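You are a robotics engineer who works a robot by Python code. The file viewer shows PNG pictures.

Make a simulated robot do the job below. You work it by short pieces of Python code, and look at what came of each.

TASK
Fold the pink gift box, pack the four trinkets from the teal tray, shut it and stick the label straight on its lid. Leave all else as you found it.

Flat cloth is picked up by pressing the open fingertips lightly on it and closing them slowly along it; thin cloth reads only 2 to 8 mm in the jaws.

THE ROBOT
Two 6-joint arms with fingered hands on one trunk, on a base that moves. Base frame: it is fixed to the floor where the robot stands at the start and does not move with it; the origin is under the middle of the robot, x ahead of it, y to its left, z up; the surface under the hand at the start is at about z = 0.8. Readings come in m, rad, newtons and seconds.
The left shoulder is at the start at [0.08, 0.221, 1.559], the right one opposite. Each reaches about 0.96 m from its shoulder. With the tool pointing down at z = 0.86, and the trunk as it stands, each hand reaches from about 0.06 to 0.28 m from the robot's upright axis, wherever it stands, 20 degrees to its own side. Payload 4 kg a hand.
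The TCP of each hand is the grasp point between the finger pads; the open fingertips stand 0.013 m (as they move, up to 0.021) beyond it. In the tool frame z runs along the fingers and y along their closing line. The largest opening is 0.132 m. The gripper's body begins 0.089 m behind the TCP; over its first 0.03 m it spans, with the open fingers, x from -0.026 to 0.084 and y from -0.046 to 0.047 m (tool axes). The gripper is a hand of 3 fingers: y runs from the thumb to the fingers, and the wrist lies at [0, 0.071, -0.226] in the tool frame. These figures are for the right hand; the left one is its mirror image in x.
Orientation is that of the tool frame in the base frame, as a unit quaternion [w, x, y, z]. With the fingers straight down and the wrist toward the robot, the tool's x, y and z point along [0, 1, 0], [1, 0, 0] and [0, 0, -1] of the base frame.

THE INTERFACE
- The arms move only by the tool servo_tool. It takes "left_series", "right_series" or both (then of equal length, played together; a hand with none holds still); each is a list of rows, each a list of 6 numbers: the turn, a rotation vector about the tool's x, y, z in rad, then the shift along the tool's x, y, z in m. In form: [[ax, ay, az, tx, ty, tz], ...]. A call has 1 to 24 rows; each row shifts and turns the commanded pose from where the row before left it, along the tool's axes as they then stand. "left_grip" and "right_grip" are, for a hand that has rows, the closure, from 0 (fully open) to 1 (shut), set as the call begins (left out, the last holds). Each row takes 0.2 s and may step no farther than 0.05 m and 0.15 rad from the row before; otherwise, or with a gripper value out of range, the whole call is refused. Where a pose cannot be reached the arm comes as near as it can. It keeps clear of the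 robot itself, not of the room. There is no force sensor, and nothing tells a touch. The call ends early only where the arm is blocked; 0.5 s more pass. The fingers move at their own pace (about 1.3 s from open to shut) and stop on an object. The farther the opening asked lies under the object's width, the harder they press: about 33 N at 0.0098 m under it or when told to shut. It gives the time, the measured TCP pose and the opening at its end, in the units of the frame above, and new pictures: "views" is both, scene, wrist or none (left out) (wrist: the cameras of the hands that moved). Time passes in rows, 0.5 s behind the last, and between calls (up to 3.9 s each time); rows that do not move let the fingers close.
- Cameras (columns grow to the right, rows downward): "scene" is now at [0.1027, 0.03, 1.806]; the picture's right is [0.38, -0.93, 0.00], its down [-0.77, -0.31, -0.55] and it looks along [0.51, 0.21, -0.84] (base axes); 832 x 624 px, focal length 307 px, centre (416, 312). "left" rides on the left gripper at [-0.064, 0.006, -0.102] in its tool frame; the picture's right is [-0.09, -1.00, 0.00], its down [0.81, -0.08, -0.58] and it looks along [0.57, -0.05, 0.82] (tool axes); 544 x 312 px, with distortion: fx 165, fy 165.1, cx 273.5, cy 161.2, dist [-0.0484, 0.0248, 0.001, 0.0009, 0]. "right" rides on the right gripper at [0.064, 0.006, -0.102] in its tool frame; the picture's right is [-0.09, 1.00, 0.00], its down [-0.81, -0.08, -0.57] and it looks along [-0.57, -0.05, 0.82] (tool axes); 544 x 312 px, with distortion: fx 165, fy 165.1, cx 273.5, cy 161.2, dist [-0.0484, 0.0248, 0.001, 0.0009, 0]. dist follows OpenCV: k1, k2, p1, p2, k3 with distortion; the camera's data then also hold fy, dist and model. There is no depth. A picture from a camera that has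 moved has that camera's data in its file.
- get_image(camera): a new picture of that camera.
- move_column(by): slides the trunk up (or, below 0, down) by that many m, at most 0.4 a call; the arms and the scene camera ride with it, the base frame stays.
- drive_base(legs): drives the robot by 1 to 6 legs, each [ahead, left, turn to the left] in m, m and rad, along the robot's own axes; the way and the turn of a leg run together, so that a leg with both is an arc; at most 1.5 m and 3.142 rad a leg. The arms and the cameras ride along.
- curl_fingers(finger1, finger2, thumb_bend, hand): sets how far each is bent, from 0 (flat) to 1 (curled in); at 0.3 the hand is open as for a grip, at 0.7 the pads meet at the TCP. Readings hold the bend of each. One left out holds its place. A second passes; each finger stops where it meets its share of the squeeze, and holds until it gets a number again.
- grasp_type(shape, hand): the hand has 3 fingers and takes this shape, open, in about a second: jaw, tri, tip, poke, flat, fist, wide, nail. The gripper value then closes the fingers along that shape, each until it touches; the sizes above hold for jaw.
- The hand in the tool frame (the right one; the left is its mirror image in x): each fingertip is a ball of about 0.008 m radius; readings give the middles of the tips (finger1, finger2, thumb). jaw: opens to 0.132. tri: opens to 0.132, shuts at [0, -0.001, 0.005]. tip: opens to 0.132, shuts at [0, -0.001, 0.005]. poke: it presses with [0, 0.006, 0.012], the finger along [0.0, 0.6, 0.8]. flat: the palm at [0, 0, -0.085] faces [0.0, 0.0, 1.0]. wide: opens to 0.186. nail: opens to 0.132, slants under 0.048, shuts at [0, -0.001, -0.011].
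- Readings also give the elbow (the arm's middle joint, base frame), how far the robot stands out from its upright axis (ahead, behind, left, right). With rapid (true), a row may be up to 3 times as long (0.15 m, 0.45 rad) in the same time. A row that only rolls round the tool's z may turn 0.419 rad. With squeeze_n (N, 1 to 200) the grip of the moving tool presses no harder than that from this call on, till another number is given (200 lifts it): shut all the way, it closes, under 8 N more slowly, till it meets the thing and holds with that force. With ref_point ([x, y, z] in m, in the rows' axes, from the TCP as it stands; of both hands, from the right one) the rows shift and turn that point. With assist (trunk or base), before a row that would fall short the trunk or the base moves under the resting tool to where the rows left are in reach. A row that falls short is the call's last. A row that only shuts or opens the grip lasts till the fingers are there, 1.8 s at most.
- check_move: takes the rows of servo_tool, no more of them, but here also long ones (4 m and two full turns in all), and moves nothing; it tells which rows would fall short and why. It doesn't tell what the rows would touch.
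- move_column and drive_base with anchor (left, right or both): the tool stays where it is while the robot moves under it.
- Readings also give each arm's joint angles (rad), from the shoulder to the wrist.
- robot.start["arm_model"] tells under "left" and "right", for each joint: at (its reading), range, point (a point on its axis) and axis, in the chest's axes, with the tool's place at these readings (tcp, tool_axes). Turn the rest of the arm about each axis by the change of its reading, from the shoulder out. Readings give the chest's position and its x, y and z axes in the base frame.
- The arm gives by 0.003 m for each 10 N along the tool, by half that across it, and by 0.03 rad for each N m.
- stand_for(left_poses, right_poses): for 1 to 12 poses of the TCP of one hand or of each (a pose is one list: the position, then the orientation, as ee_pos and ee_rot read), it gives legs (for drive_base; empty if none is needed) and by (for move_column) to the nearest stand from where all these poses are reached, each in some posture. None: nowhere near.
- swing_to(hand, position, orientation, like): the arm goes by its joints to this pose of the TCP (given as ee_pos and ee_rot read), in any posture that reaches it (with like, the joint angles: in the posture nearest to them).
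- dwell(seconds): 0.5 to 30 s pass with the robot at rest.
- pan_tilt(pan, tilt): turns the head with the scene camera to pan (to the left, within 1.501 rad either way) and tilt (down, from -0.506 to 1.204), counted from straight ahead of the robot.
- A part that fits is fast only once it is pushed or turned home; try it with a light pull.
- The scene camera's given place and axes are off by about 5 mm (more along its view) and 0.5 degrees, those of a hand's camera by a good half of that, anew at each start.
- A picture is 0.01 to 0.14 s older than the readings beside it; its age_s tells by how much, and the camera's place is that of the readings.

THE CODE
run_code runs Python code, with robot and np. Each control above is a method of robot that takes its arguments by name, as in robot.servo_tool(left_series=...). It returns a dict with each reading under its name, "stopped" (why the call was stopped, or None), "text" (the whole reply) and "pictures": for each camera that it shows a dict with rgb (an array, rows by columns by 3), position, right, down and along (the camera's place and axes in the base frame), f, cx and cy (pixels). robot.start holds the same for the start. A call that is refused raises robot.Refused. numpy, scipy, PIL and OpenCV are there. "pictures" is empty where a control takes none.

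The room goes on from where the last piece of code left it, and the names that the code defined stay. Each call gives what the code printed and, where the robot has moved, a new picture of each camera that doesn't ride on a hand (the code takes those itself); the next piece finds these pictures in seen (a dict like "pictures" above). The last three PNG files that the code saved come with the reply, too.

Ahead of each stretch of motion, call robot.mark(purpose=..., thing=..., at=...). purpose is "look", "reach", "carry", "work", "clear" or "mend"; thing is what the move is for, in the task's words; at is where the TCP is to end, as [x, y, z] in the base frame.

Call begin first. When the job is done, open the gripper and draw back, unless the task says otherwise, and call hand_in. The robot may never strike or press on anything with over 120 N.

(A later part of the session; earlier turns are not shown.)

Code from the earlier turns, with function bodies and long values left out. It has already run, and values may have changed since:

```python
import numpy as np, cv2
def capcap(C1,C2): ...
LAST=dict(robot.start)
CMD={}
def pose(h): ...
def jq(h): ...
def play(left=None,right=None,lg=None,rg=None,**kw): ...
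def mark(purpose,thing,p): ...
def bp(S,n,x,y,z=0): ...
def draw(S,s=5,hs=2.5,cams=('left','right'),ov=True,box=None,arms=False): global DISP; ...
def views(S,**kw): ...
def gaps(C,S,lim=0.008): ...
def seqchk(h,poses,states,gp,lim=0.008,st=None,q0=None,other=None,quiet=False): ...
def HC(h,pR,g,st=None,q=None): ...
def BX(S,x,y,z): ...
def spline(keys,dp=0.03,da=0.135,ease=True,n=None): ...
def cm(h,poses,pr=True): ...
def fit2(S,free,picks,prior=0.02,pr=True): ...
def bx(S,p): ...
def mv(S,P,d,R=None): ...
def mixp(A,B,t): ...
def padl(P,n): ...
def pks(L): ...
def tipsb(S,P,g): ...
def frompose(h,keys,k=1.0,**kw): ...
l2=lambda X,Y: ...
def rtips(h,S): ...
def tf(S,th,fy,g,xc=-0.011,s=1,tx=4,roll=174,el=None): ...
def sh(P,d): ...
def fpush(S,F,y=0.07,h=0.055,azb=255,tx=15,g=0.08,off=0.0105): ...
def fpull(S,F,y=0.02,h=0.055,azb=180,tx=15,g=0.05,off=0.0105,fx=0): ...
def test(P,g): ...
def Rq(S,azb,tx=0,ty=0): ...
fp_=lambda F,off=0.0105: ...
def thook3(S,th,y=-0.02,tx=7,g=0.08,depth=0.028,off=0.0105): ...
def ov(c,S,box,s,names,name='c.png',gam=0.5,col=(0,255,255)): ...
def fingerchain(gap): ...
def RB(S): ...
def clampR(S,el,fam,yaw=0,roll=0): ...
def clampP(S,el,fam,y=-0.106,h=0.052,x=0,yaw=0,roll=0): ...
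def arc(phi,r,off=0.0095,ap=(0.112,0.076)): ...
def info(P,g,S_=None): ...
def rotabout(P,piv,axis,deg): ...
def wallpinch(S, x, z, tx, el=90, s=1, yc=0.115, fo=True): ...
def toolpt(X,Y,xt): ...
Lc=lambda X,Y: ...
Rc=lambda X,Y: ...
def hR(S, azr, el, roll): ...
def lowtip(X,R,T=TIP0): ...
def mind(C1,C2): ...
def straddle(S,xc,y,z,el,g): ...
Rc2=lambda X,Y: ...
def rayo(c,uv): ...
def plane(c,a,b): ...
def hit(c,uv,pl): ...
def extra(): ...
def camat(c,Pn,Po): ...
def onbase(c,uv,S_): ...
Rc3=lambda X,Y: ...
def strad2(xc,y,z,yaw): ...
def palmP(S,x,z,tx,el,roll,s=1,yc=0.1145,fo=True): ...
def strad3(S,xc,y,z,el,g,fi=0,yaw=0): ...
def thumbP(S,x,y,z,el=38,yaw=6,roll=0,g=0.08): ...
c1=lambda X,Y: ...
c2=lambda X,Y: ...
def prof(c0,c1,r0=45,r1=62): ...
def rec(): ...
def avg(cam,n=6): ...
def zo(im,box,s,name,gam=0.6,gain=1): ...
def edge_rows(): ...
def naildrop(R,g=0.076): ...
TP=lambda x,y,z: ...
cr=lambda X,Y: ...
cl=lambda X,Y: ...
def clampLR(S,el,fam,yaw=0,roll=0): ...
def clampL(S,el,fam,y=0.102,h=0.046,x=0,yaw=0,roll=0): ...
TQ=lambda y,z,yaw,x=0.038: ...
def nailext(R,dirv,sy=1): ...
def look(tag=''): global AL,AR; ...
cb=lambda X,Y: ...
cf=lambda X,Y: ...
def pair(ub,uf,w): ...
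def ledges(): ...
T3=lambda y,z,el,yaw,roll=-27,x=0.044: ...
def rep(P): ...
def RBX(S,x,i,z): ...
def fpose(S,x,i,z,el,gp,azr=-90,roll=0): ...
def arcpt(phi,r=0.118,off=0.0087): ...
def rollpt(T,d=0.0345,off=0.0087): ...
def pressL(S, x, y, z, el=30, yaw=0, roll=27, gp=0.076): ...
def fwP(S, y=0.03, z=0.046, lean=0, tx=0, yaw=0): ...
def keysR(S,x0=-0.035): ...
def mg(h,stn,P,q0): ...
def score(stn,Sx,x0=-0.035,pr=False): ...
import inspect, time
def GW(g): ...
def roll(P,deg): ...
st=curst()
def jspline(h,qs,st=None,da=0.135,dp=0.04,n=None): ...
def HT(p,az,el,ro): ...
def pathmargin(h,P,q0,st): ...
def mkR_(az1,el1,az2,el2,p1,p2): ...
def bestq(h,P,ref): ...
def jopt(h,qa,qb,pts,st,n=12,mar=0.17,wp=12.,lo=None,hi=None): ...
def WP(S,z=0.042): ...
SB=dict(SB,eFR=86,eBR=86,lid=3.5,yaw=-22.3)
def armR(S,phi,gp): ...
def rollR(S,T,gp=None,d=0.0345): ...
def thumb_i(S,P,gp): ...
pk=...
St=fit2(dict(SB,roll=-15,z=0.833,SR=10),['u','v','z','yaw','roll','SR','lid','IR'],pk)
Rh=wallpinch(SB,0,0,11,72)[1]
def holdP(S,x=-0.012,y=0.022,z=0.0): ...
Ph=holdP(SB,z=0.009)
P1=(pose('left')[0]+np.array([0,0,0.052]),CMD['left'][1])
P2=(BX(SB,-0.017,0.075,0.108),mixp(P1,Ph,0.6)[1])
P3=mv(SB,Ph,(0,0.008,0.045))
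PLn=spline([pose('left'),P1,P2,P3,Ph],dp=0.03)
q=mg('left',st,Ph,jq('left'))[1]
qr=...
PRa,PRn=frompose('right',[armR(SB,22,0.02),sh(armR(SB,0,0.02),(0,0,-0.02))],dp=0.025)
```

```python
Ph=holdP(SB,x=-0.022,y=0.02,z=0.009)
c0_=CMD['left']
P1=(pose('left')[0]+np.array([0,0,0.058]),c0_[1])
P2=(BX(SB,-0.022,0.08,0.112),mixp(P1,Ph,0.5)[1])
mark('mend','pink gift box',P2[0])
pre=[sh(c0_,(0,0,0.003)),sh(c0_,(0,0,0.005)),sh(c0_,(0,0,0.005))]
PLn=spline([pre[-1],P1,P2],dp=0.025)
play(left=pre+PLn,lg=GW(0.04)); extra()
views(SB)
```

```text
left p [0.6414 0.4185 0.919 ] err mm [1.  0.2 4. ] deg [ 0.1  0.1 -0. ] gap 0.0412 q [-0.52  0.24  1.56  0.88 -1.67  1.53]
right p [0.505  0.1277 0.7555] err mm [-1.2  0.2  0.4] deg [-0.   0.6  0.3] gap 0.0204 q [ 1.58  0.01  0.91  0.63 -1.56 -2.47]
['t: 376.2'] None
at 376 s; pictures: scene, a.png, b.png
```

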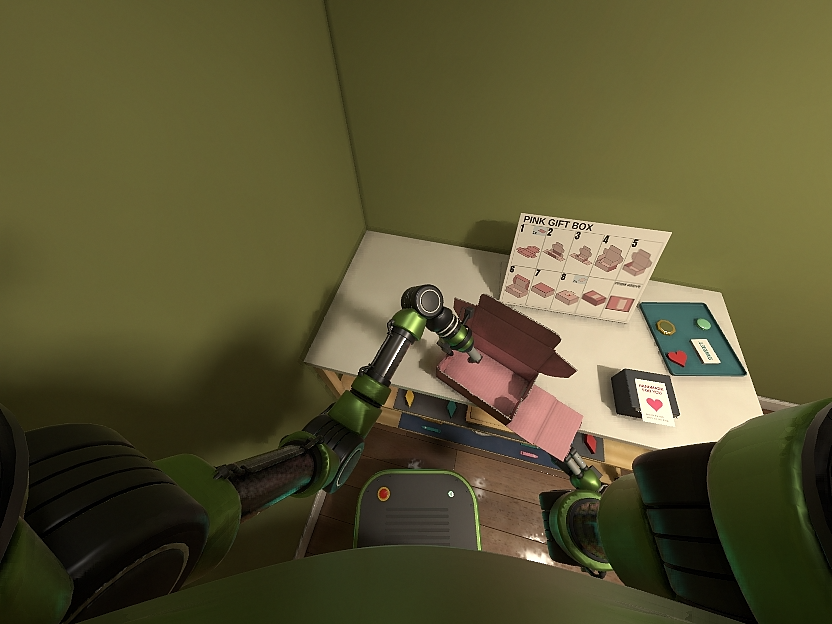

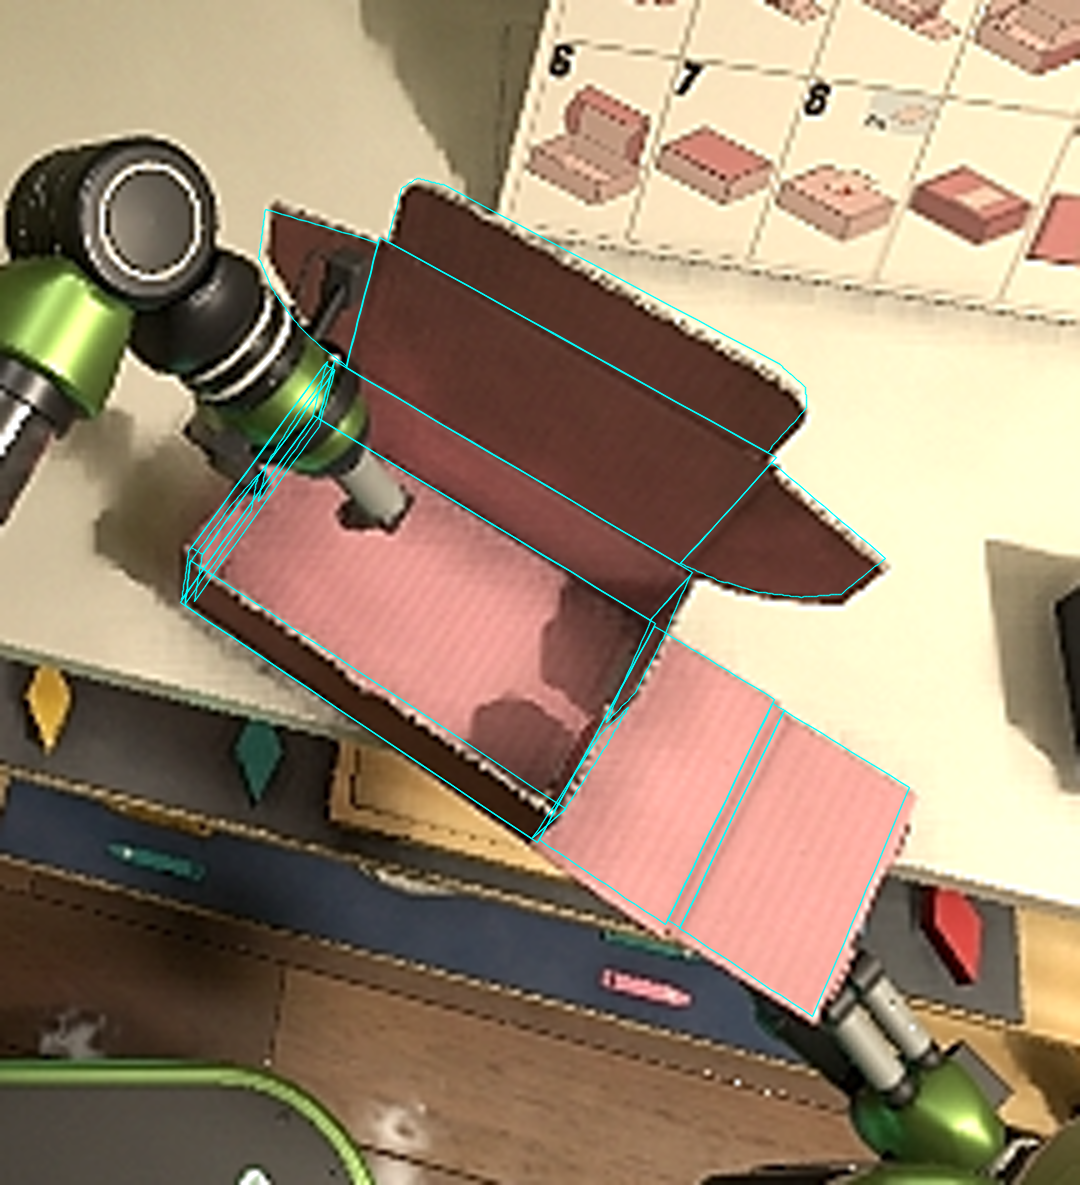

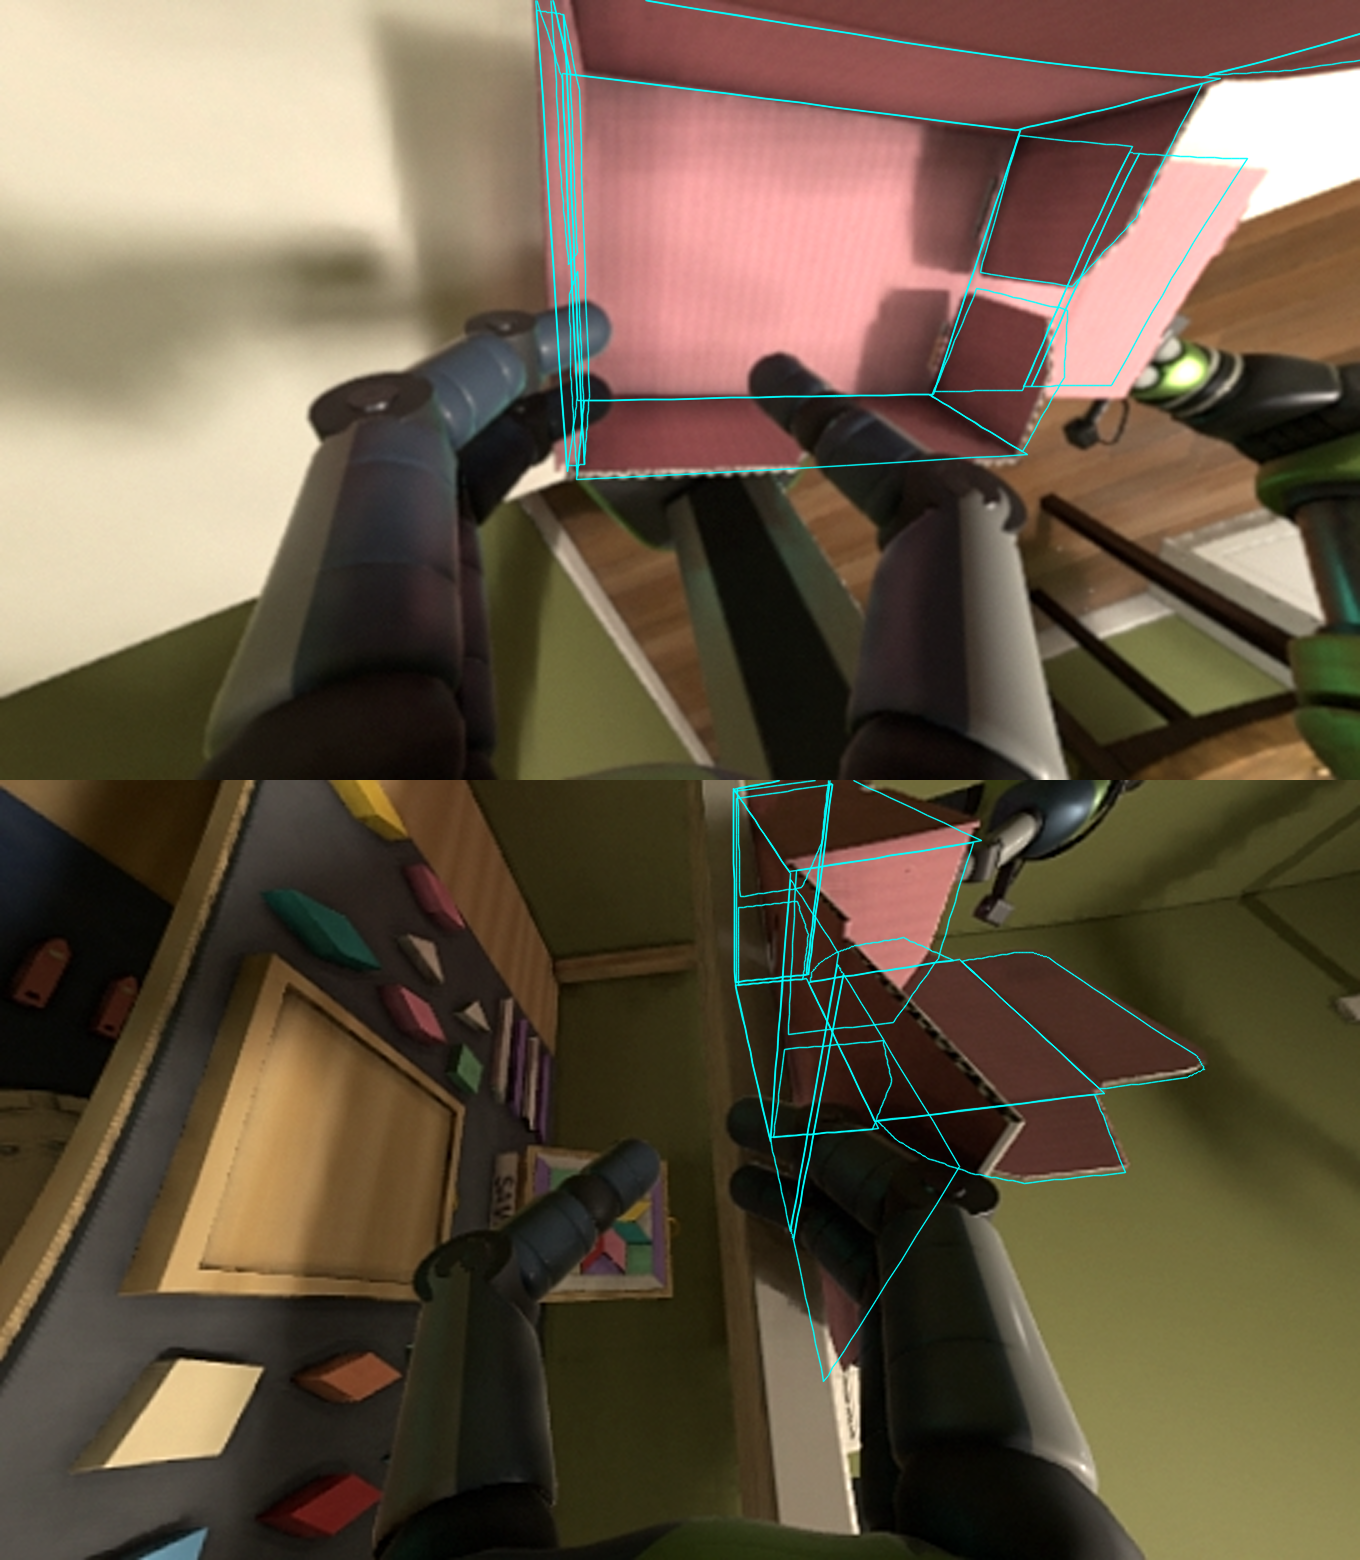

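```python
SB=dict(SB,yaw=-23.0,lid=4.5)
SB['u'],SB['v']=BX(SB,-0.0005,0.0005,0)[:2]
Ph=holdP(SB,x=-0.022,y=0.02,z=0.009)
P3=mv(SB,Ph,(0,0.012,0.05))
PLa,PLn=frompose('left',[P3,sh(Ph,(0,0,0.004))],dp=0.028,k=0.6)
seqchk('left',PLn,[SB]*len(PLn),[0.02]*2+[0.0]*(len(PLn)-2),0.012)
PLa+= [sh(PLa[-1],(0,0,-0.005)),sh(PLa[-1],(0,0,-0.009))]
mark('work','pink gift box',Ph[0])
play(left=PLa,lg=GW(0.002)); extra()
print(rtips('left',SB))
K=[armR(SB,0,0.02),armR(SB,15,0.02),armR(SB,30,0.02),armR(SB,45,0.02)]
PRa,PRn=frompose('right',K,dp=0.02)
if LAST['stopped'] is None and cm('right',PRa):
    mark('work','pink gift box',PRa[-1][0])
    play(right=PRa); extra()
views(dict(SB,SR=45))
```

```text
left 6 rows; ikerr 0.0000 margin [1.28 1.4  1.04 1.83 0.36 1.48] max step 0.08 other (9,) q end [-0.59  0.29  1.17  1.04 -1.44  1.29]
    ('f12', 'base') rows 5-5 min 9.6 mm at 5
    ('f12', 'table') rows 5-5 min 11.6 mm at 5
    ('f22', 'base') rows 5-5 min 5.0 mm at 5
    ('f22', 'table') rows 5-5 min 7.0 mm at 5
left p [0.6258 0.3546 0.817 ] err mm [1.4 0.7 3. ] deg [-0.   0.1 -0. ] gap 0.0 q [-0.6   0.29  1.14  1.03 -1.42  1.27]
right p [0.5051 0.1276 0.7553] err mm [-1.   0.1  0.2] deg [-0.   0.6  0.3] gap 0.0204 q [ 1.58  0.01  0.91  0.63 -1.56 -2.47]
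['t: 378.4'] None
[array([0.0007, 0.016 , 0.0123]), array([-0.022 ,  0.0146,  0.0081]), array([-0.0109,  0.0115,  0.013 ])]
   CM: every row is in reach
left p [0.6252 0.3548 0.8167] err mm [0.8 0.9 2.7] deg [ 0.1  0.1 -0. ] gap 0.0 q [-0.6   0.29  1.14  1.03 -1.42  1.27]
right p [0.5245 0.1479 0.8626] err mm [-1.1 -0.5  1.4] deg [0.3 0.1 0.4] gap 0.0204 q [ 1.45 -0.2   1.53  0.65 -1.82 -2.18]
['t: 380.4'] None
at 380 s; pictures: scene, a.png, b.png
```

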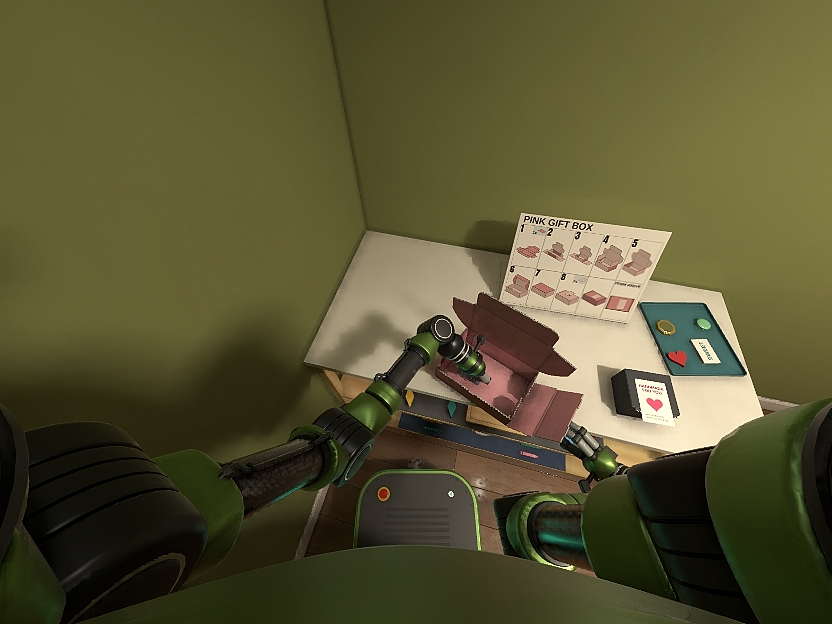

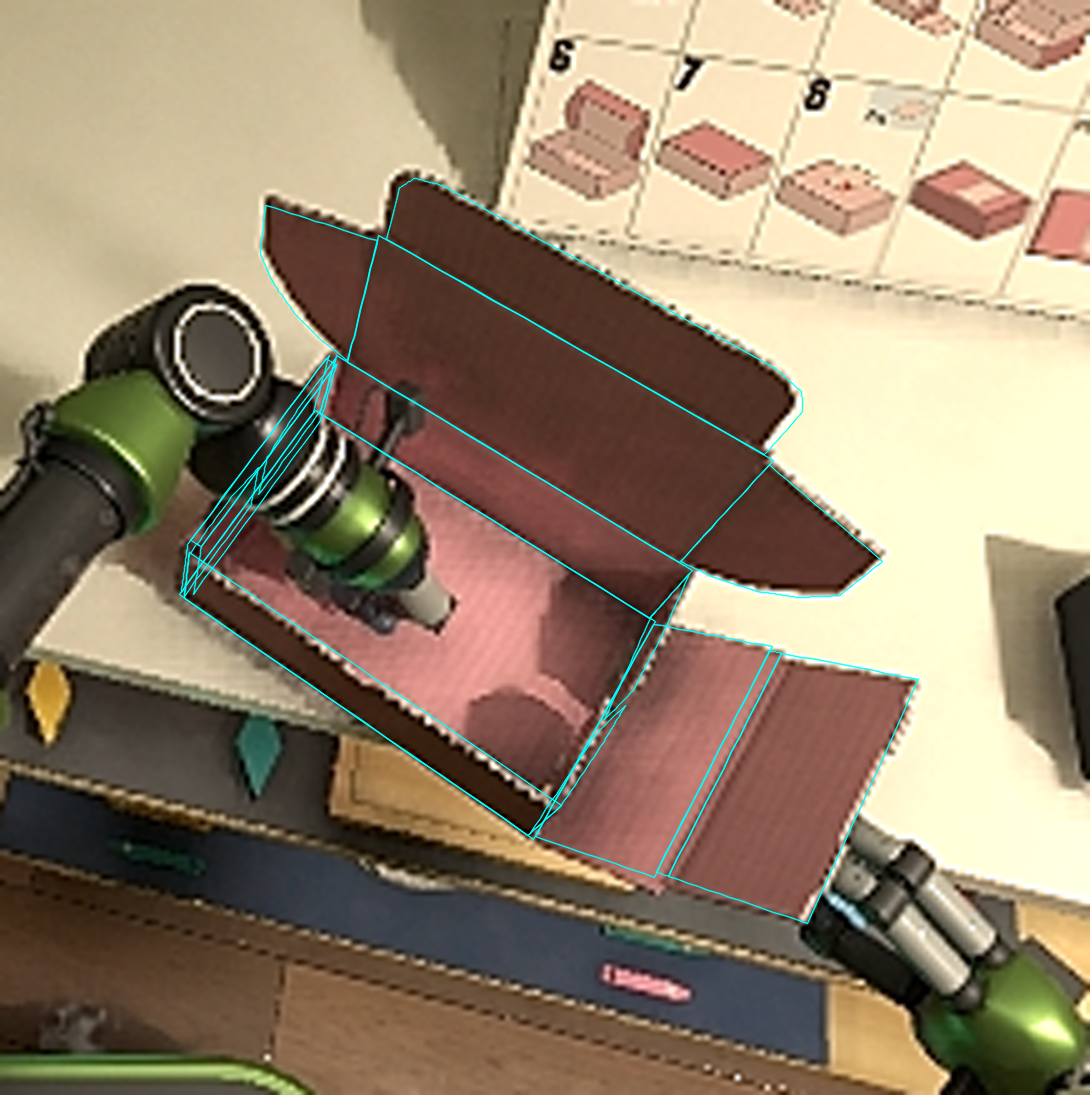

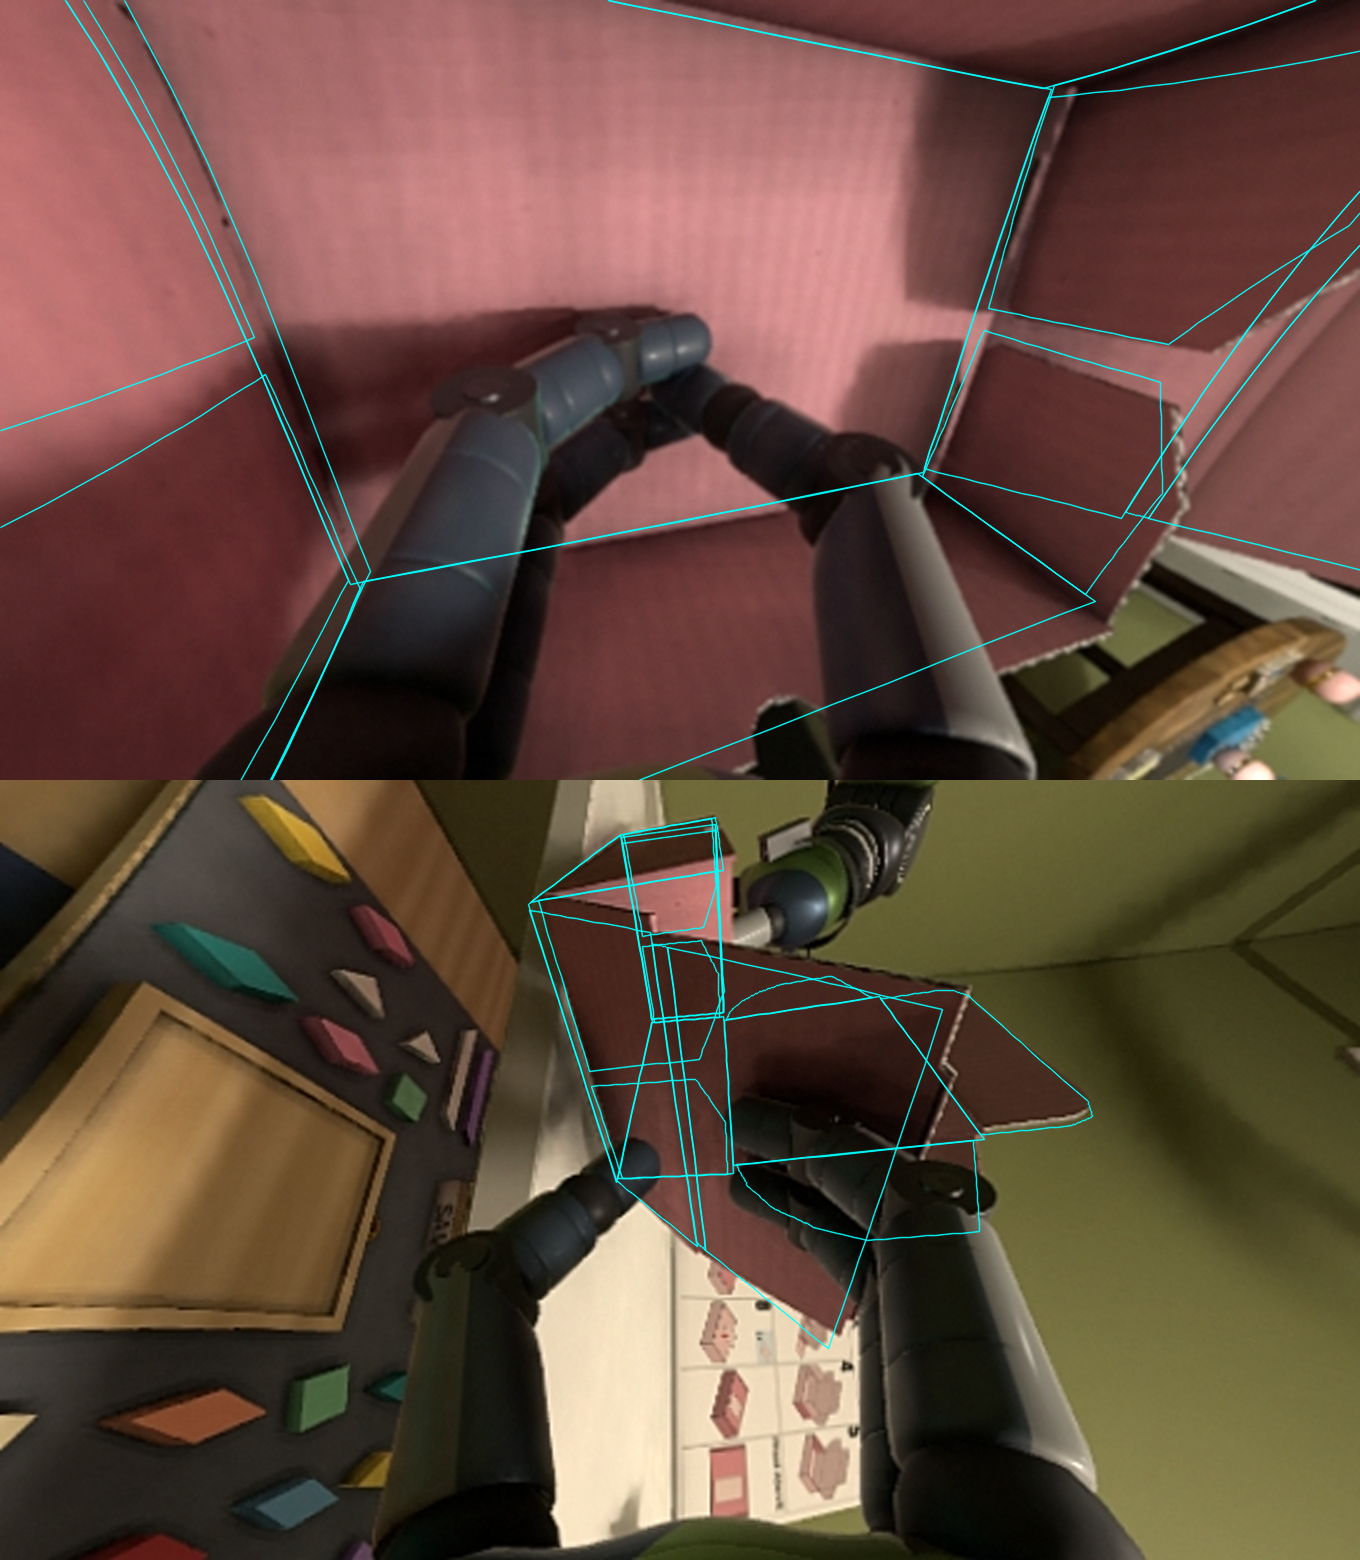

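```python
pk=pks([('scene','dR',(0.2717,-0.1736),880,555),('scene','dL',(0.2717,0.1736),267,197),('scene','F',(-0.1527,-0.1151),553,806),('scene','IR',(0.0722,-0.2747),918,680),('scene','IR',(-0.0722,-0.2747),805,922),('scene','base',(-0.0772,-0.1187),533,836),('scene','base',(-0.0772,0.1187),181,597),
 ('right','base',(-0.0772,-0.1187),538,900),('right','IR',(-0.0722,-0.2747),968,988),('right','F',(-0.1527,-0.1151),733,856),('right','base',(-0.0772,0.1187),620,833),
 ('left','F',(-0.1527,-0.1151),1108,630),('left','base',('e',(-0.076,-0.1),(-0.076,0.1)),570,549),('left','base',('e',(-0.076,-0.1),(-0.076,0.1)),800,510),('left','base',('e',(0.076,-0.1),(0.076,0.1)),640,8),('left','base',('e',(0.076,-0.1),(0.076,0.1)),1000,80)])
St=fit2(dict(SB,SR=45),['u','v','z','yaw','roll','SR','lid','IR','F'],pk)
print(bp(St,'base',0,0.1187),bp(St,'base',0,-0.1187),bx(SB,[St['u'],St['v'],St['z']]))
```

```text
{'u': 0.6295, 'v': 0.337, 'z': 0.8072, 'yaw': -23.3434, 'roll': -0.7498, 'SR': 53.7779, 'lid': 3.8336, 'IR': -19.5831, 'F': 86.4407} res [ 0.7 -0.3 -0.6  0.3  0.9  0.2 -0.1 -0.5 -0.2 -0.   0.1  0.4 -0.6 -1.   1.1 -1.2  0.   0.3  2.1 -1.1  1.4  0.2 -0.1 -1.7 -0.6 -2.1  0.3  0.8]
[0.6765 0.4459 0.8056] [0.5824 0.228  0.8088] [-0.0007  0.0001  0.0042]
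at 380 s; pictures: none, as the robot has not moved
```

```python
SB=dict(SB,yaw=-23.3,F=87.5,lid=4)
SB['u'],SB['v']=0.6293,0.3365
K=[armR(SB,60,0.048),armR(SB,75,0.048),armR(SB,90,0.048)]+[rollR(SB,T) for T in (20,40,60,80)]
PRa,PRn=frompose('right',K,dp=0.016,da=0.1,k=0.5)
Ld=[sh(CMD['left'],(0,0,-0.002)),sh(CMD['left'],(0,0,-0.004))]
print(len(PRa))
if cm('right',PRa):
    mark('work','pink gift box',PRa[-1][0])
    play(left=padl(Ld,len(PRa)),right=PRa,lg=1.0,rg=GW(0.048),squeeze_n=30); extra()
print(rtips('left',SB),rtips('right',SB))
b=rollpt(80)[2]
views(dict(SB,SR=90,tR=b,IR=80-b,eFR=90,eBR=90))
```

```text
12
   CM: every row is in reach
left p [0.6243 0.3548 0.8146] err mm [-0.1  0.9  4.6] deg [-0.   0.1 -0.2] gap 0.0 q [-0.6   0.3   1.12  1.04 -1.42  1.26]
right p [0.5895 0.2349 0.8812] err mm [-0.2 -0.   2.3] deg [0.3 0.1 0.2] gap 0.047 q [ 0.65 -0.31  2.04  0.12 -1.73 -1.56]
['t: 383.3'] None
[array([0.0005, 0.0147, 0.012 ]), array([-0.0233,  0.0114,  0.0075]), array([-0.0115,  0.0159,  0.0116])] [array([-0.0084, -0.0843,  0.0981]), array([ 0.0163, -0.0838,  0.0979]), array([ 0.0036, -0.1289,  0.0513])]
at 383 s; pictures: scene, a.png, b.png
```

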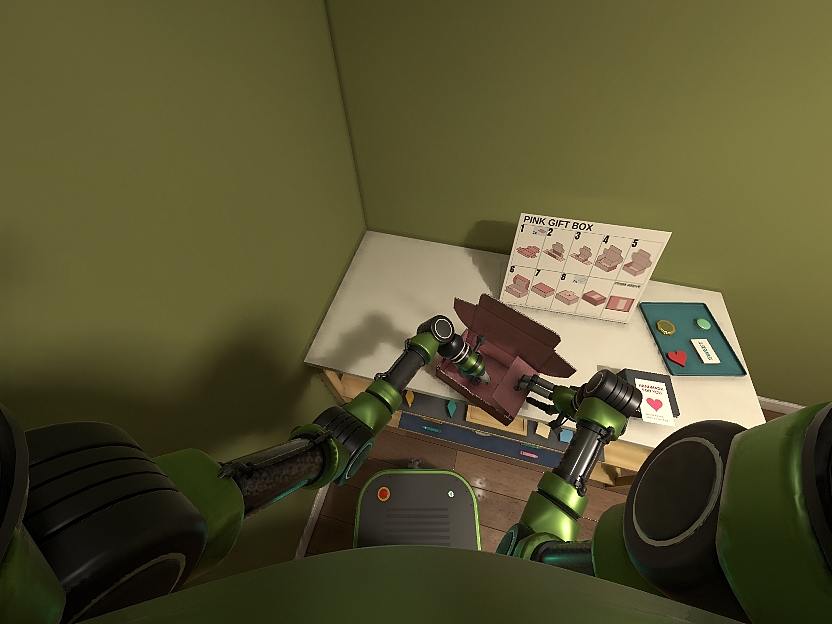

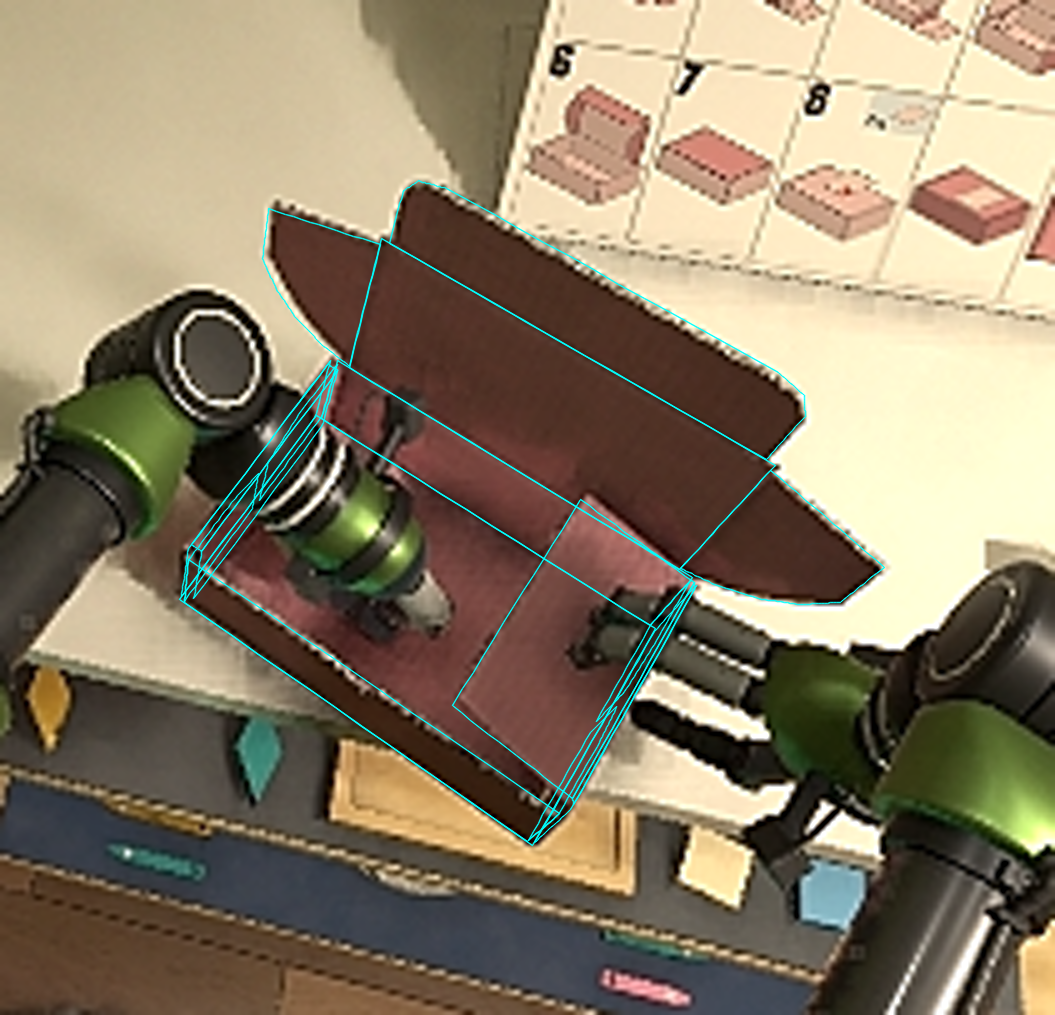

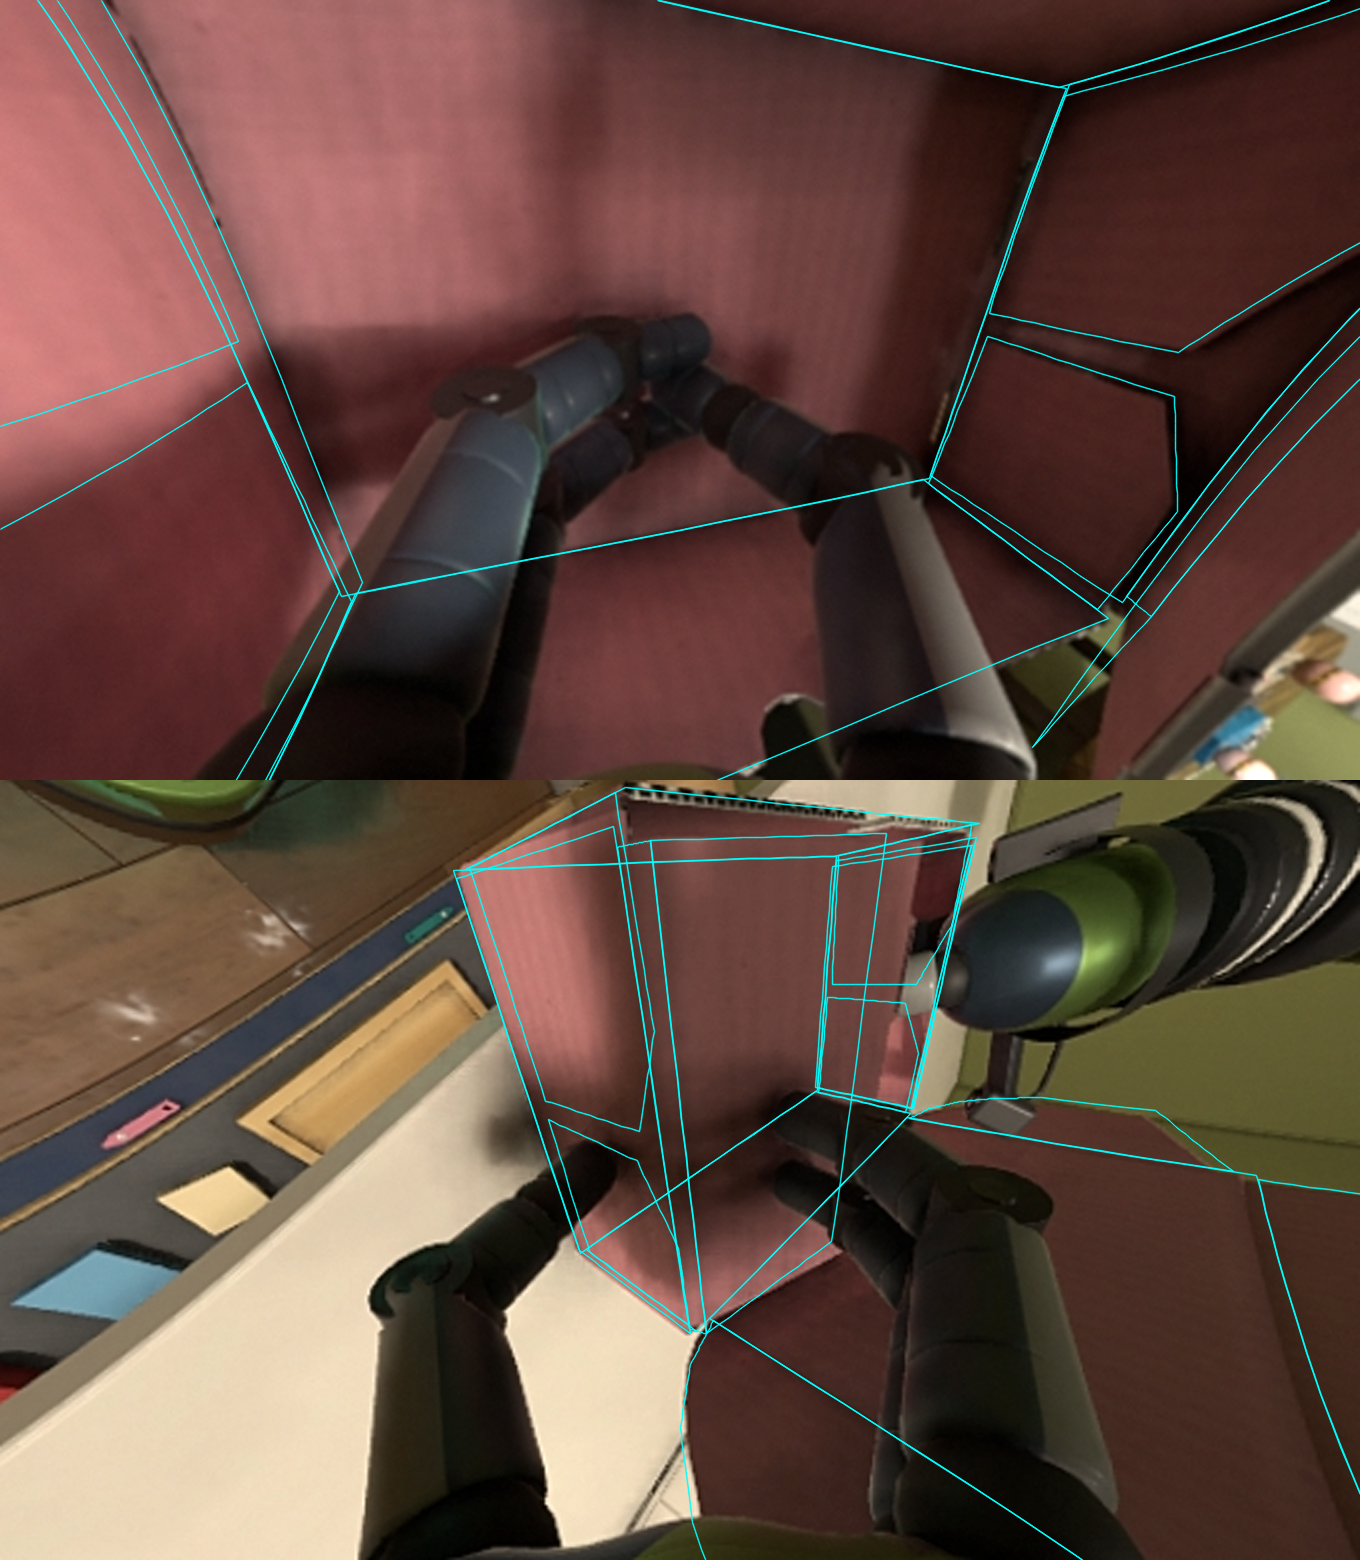

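```python
def rollR2(S,T,gp,tx=None):
    P=rollR(S,T,gp); tx=np.interp(T,[80,150],[0,4]) if tx is None else tx
    return rotabout(P,P[0],RB(S)[:,1],-tx)
gA=0.035
K=[rollR2(SB,95,0.046),rollR2(SB,115,0.04),rollR2(SB,135,gA)]
for P in K: print(thumb_i(SB,P,gA), np.round(bx(SB,P[0]+P[1]@np.array([0,0.071,-0.226])),3))
PRa,PRn=frompose('right',K,dp=0.008,da=0.08,k=0.7)
print(len(PRa))
if cm('right',PRa):
    mark('work','pink gift box',PRa[-1][0])
    play(right=PRa,rg=GW(gA),squeeze_n=10); extra()
print(rtips('left',SB),rtips('right',SB))
b=rollpt(135)[2]
views(dict(SB,SR=90,tR=b,IR=135-b,eFR=90,eBR=90))
```

```text
(-0.0063, 0.0505) [ 0.001 -0.202  0.288]
(-0.0084, 0.0466) [-0.004 -0.167  0.293]
(-0.0127, 0.0416) [-0.009 -0.14   0.291]
6
   CM: every row is in reach
left p [0.6244 0.3549 0.8146] err mm [-0.   1.   4.6] deg [-0.2 -0.  -0.1] gap 0.0 q [-0.6   0.3   1.12  1.04 -1.42  1.26]
right p [0.5903 0.235  0.8621] err mm [0.3 0.3 4.3] deg [0.4 0.  0.4] gap 0.0342 q [ 0.33 -0.3   2.06 -0.26 -1.78 -1.31]
['t: 385.2'] None
[array([0.0005, 0.0149, 0.0121]), array([-0.0233,  0.0116,  0.0075]), array([-0.0115,  0.016 ,  0.0116])] [array([-0.0081, -0.0835,  0.065 ]), array([ 0.0159, -0.0838,  0.066 ]), array([ 0.0051, -0.1279,  0.0467])]
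at 385 s; pictures: scene, a.png, b.png
```

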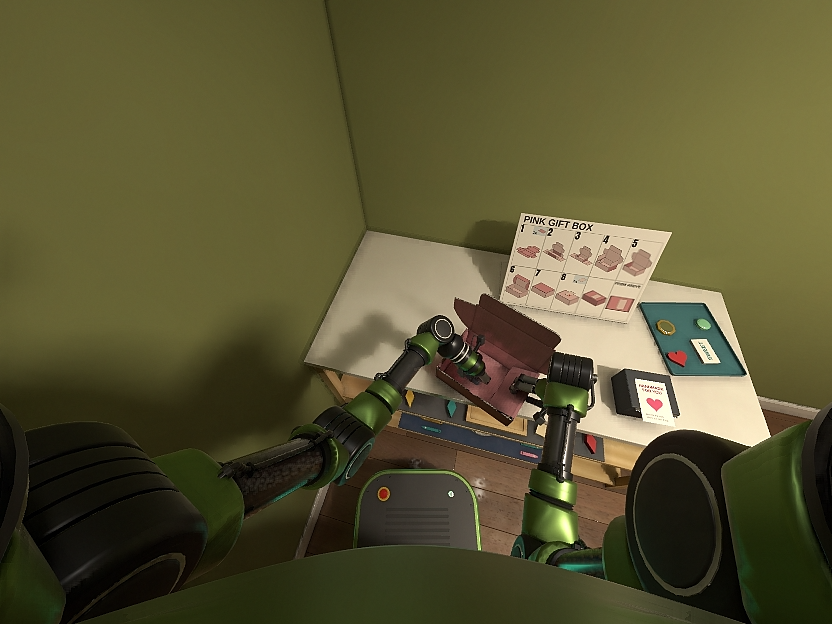

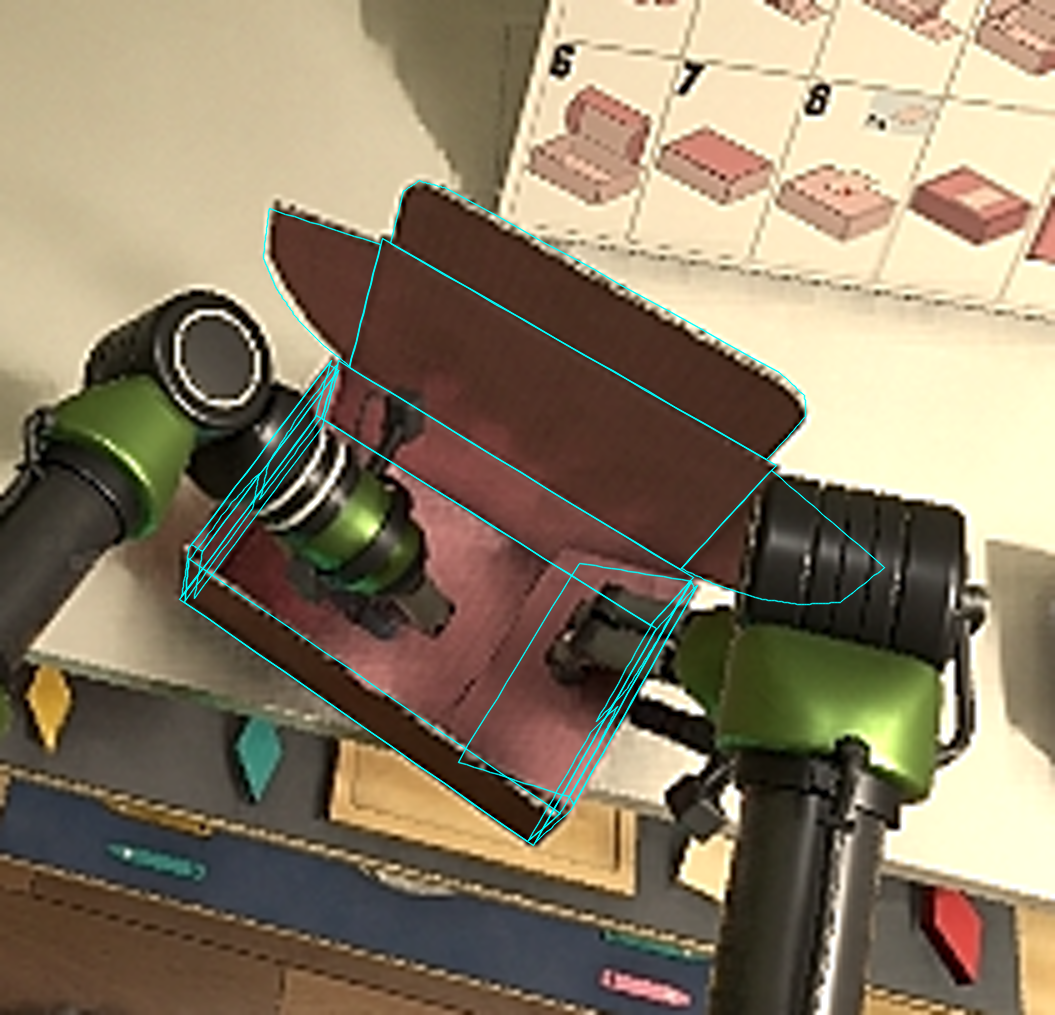

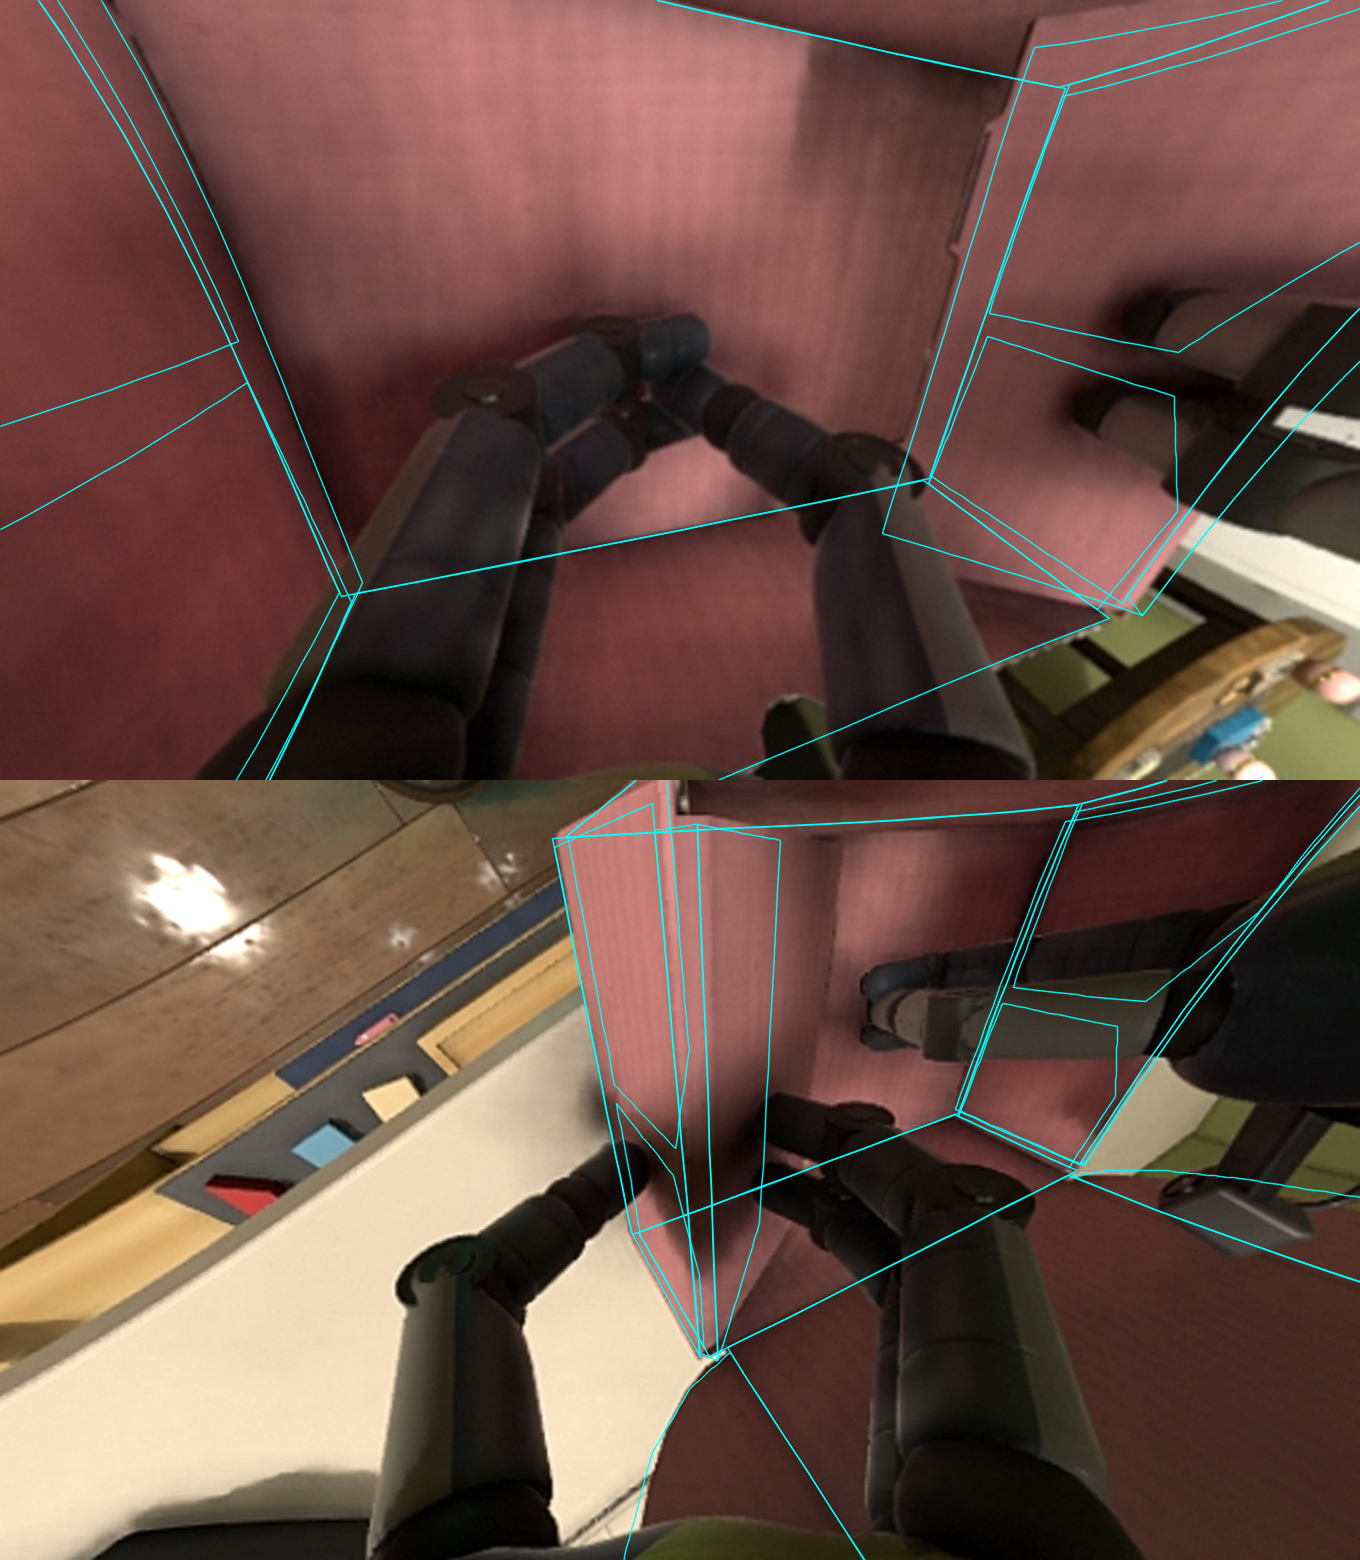

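```python
gB=0.022
P160=rollR2(SB,160,gB); print(thumb_i(SB,P160,gB))
Pp=rollR2(SB,180,0.007); Pp=mv(SB,Pp,(0,0.0,0.0)); print(thumb_i(SB,Pp,0.007),tipsb(SB,Pp,0.007))
PRa,PRn=frompose('right',[rollR2(SB,148,0.028),P160],n=4,k=0.8)
if cm('right',PRa):
    mark('work','pink gift box',Pp[0])
    play(right=PRa,rg=GW(gB),squeeze_n=10); extra()
    print(rtips('right',SB))
    PRa,PRn=frompose('right',[Pp],n=3,k=0.8)
    play(right=PRa+[PRa[-1]]*2,rg=1.0,squeeze_n=10); extra()
print(rtips('left',SB),rtips('right',SB))
views(dict(SB,SR=90,tR=70,IR=110,eFR=90,eBR=90))
```

```text
(-0.0118, 0.039)
(-0.0083, 0.0384) [array([-0.0078, -0.1034,  0.0424]), array([ 0.0161, -0.1034,  0.044 ]), array([ 0.0045, -0.127 ,  0.0384])]
   CM: every row is in reach
left p [0.6244 0.3549 0.8146] err mm [-0.   1.   4.6] deg [-0.2 -0.  -0.1] gap 0.0 q [-0.6   0.29  1.13  1.04 -1.42  1.26]
right p [0.5883 0.2329 0.8498] err mm [0.1 1.8 1.3] deg [ 0.3 -0.1  0.4] gap 0.0281 q [ 0.23 -0.29  2.02 -0.38 -1.8  -1.23]
['t: 386.6'] None
[array([-0.0087, -0.0892,  0.0488]), array([ 0.015 , -0.089 ,  0.0508]), array([ 0.0046, -0.1256,  0.0394])]
left p [0.6244 0.3549 0.8146] err mm [-0.   1.   4.6] deg [ 0.1  0.2 -0.1] gap 0.0 q [-0.6   0.3   1.12  1.04 -1.42  1.26]
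right p [0.5858 0.2288 0.85  ] err mm [-1.2  1.6  2.8] deg [0.5 0.2 0.4] gap 0.0209 q [ 0.2  -0.28  2.01 -0.44 -1.85 -1.21]
['t: 388.2'] None
[array([0.0005, 0.0149, 0.012 ]), array([-0.0233,  0.0116,  0.0076]), array([-0.0115,  0.016 ,  0.0116])] [array([-0.009 , -0.0963,  0.0466]), array([ 0.0145, -0.0963,  0.0473]), array([ 0.0027, -0.1284,  0.0412])]
at 388 s; pictures: scene, a.png, b.png
```

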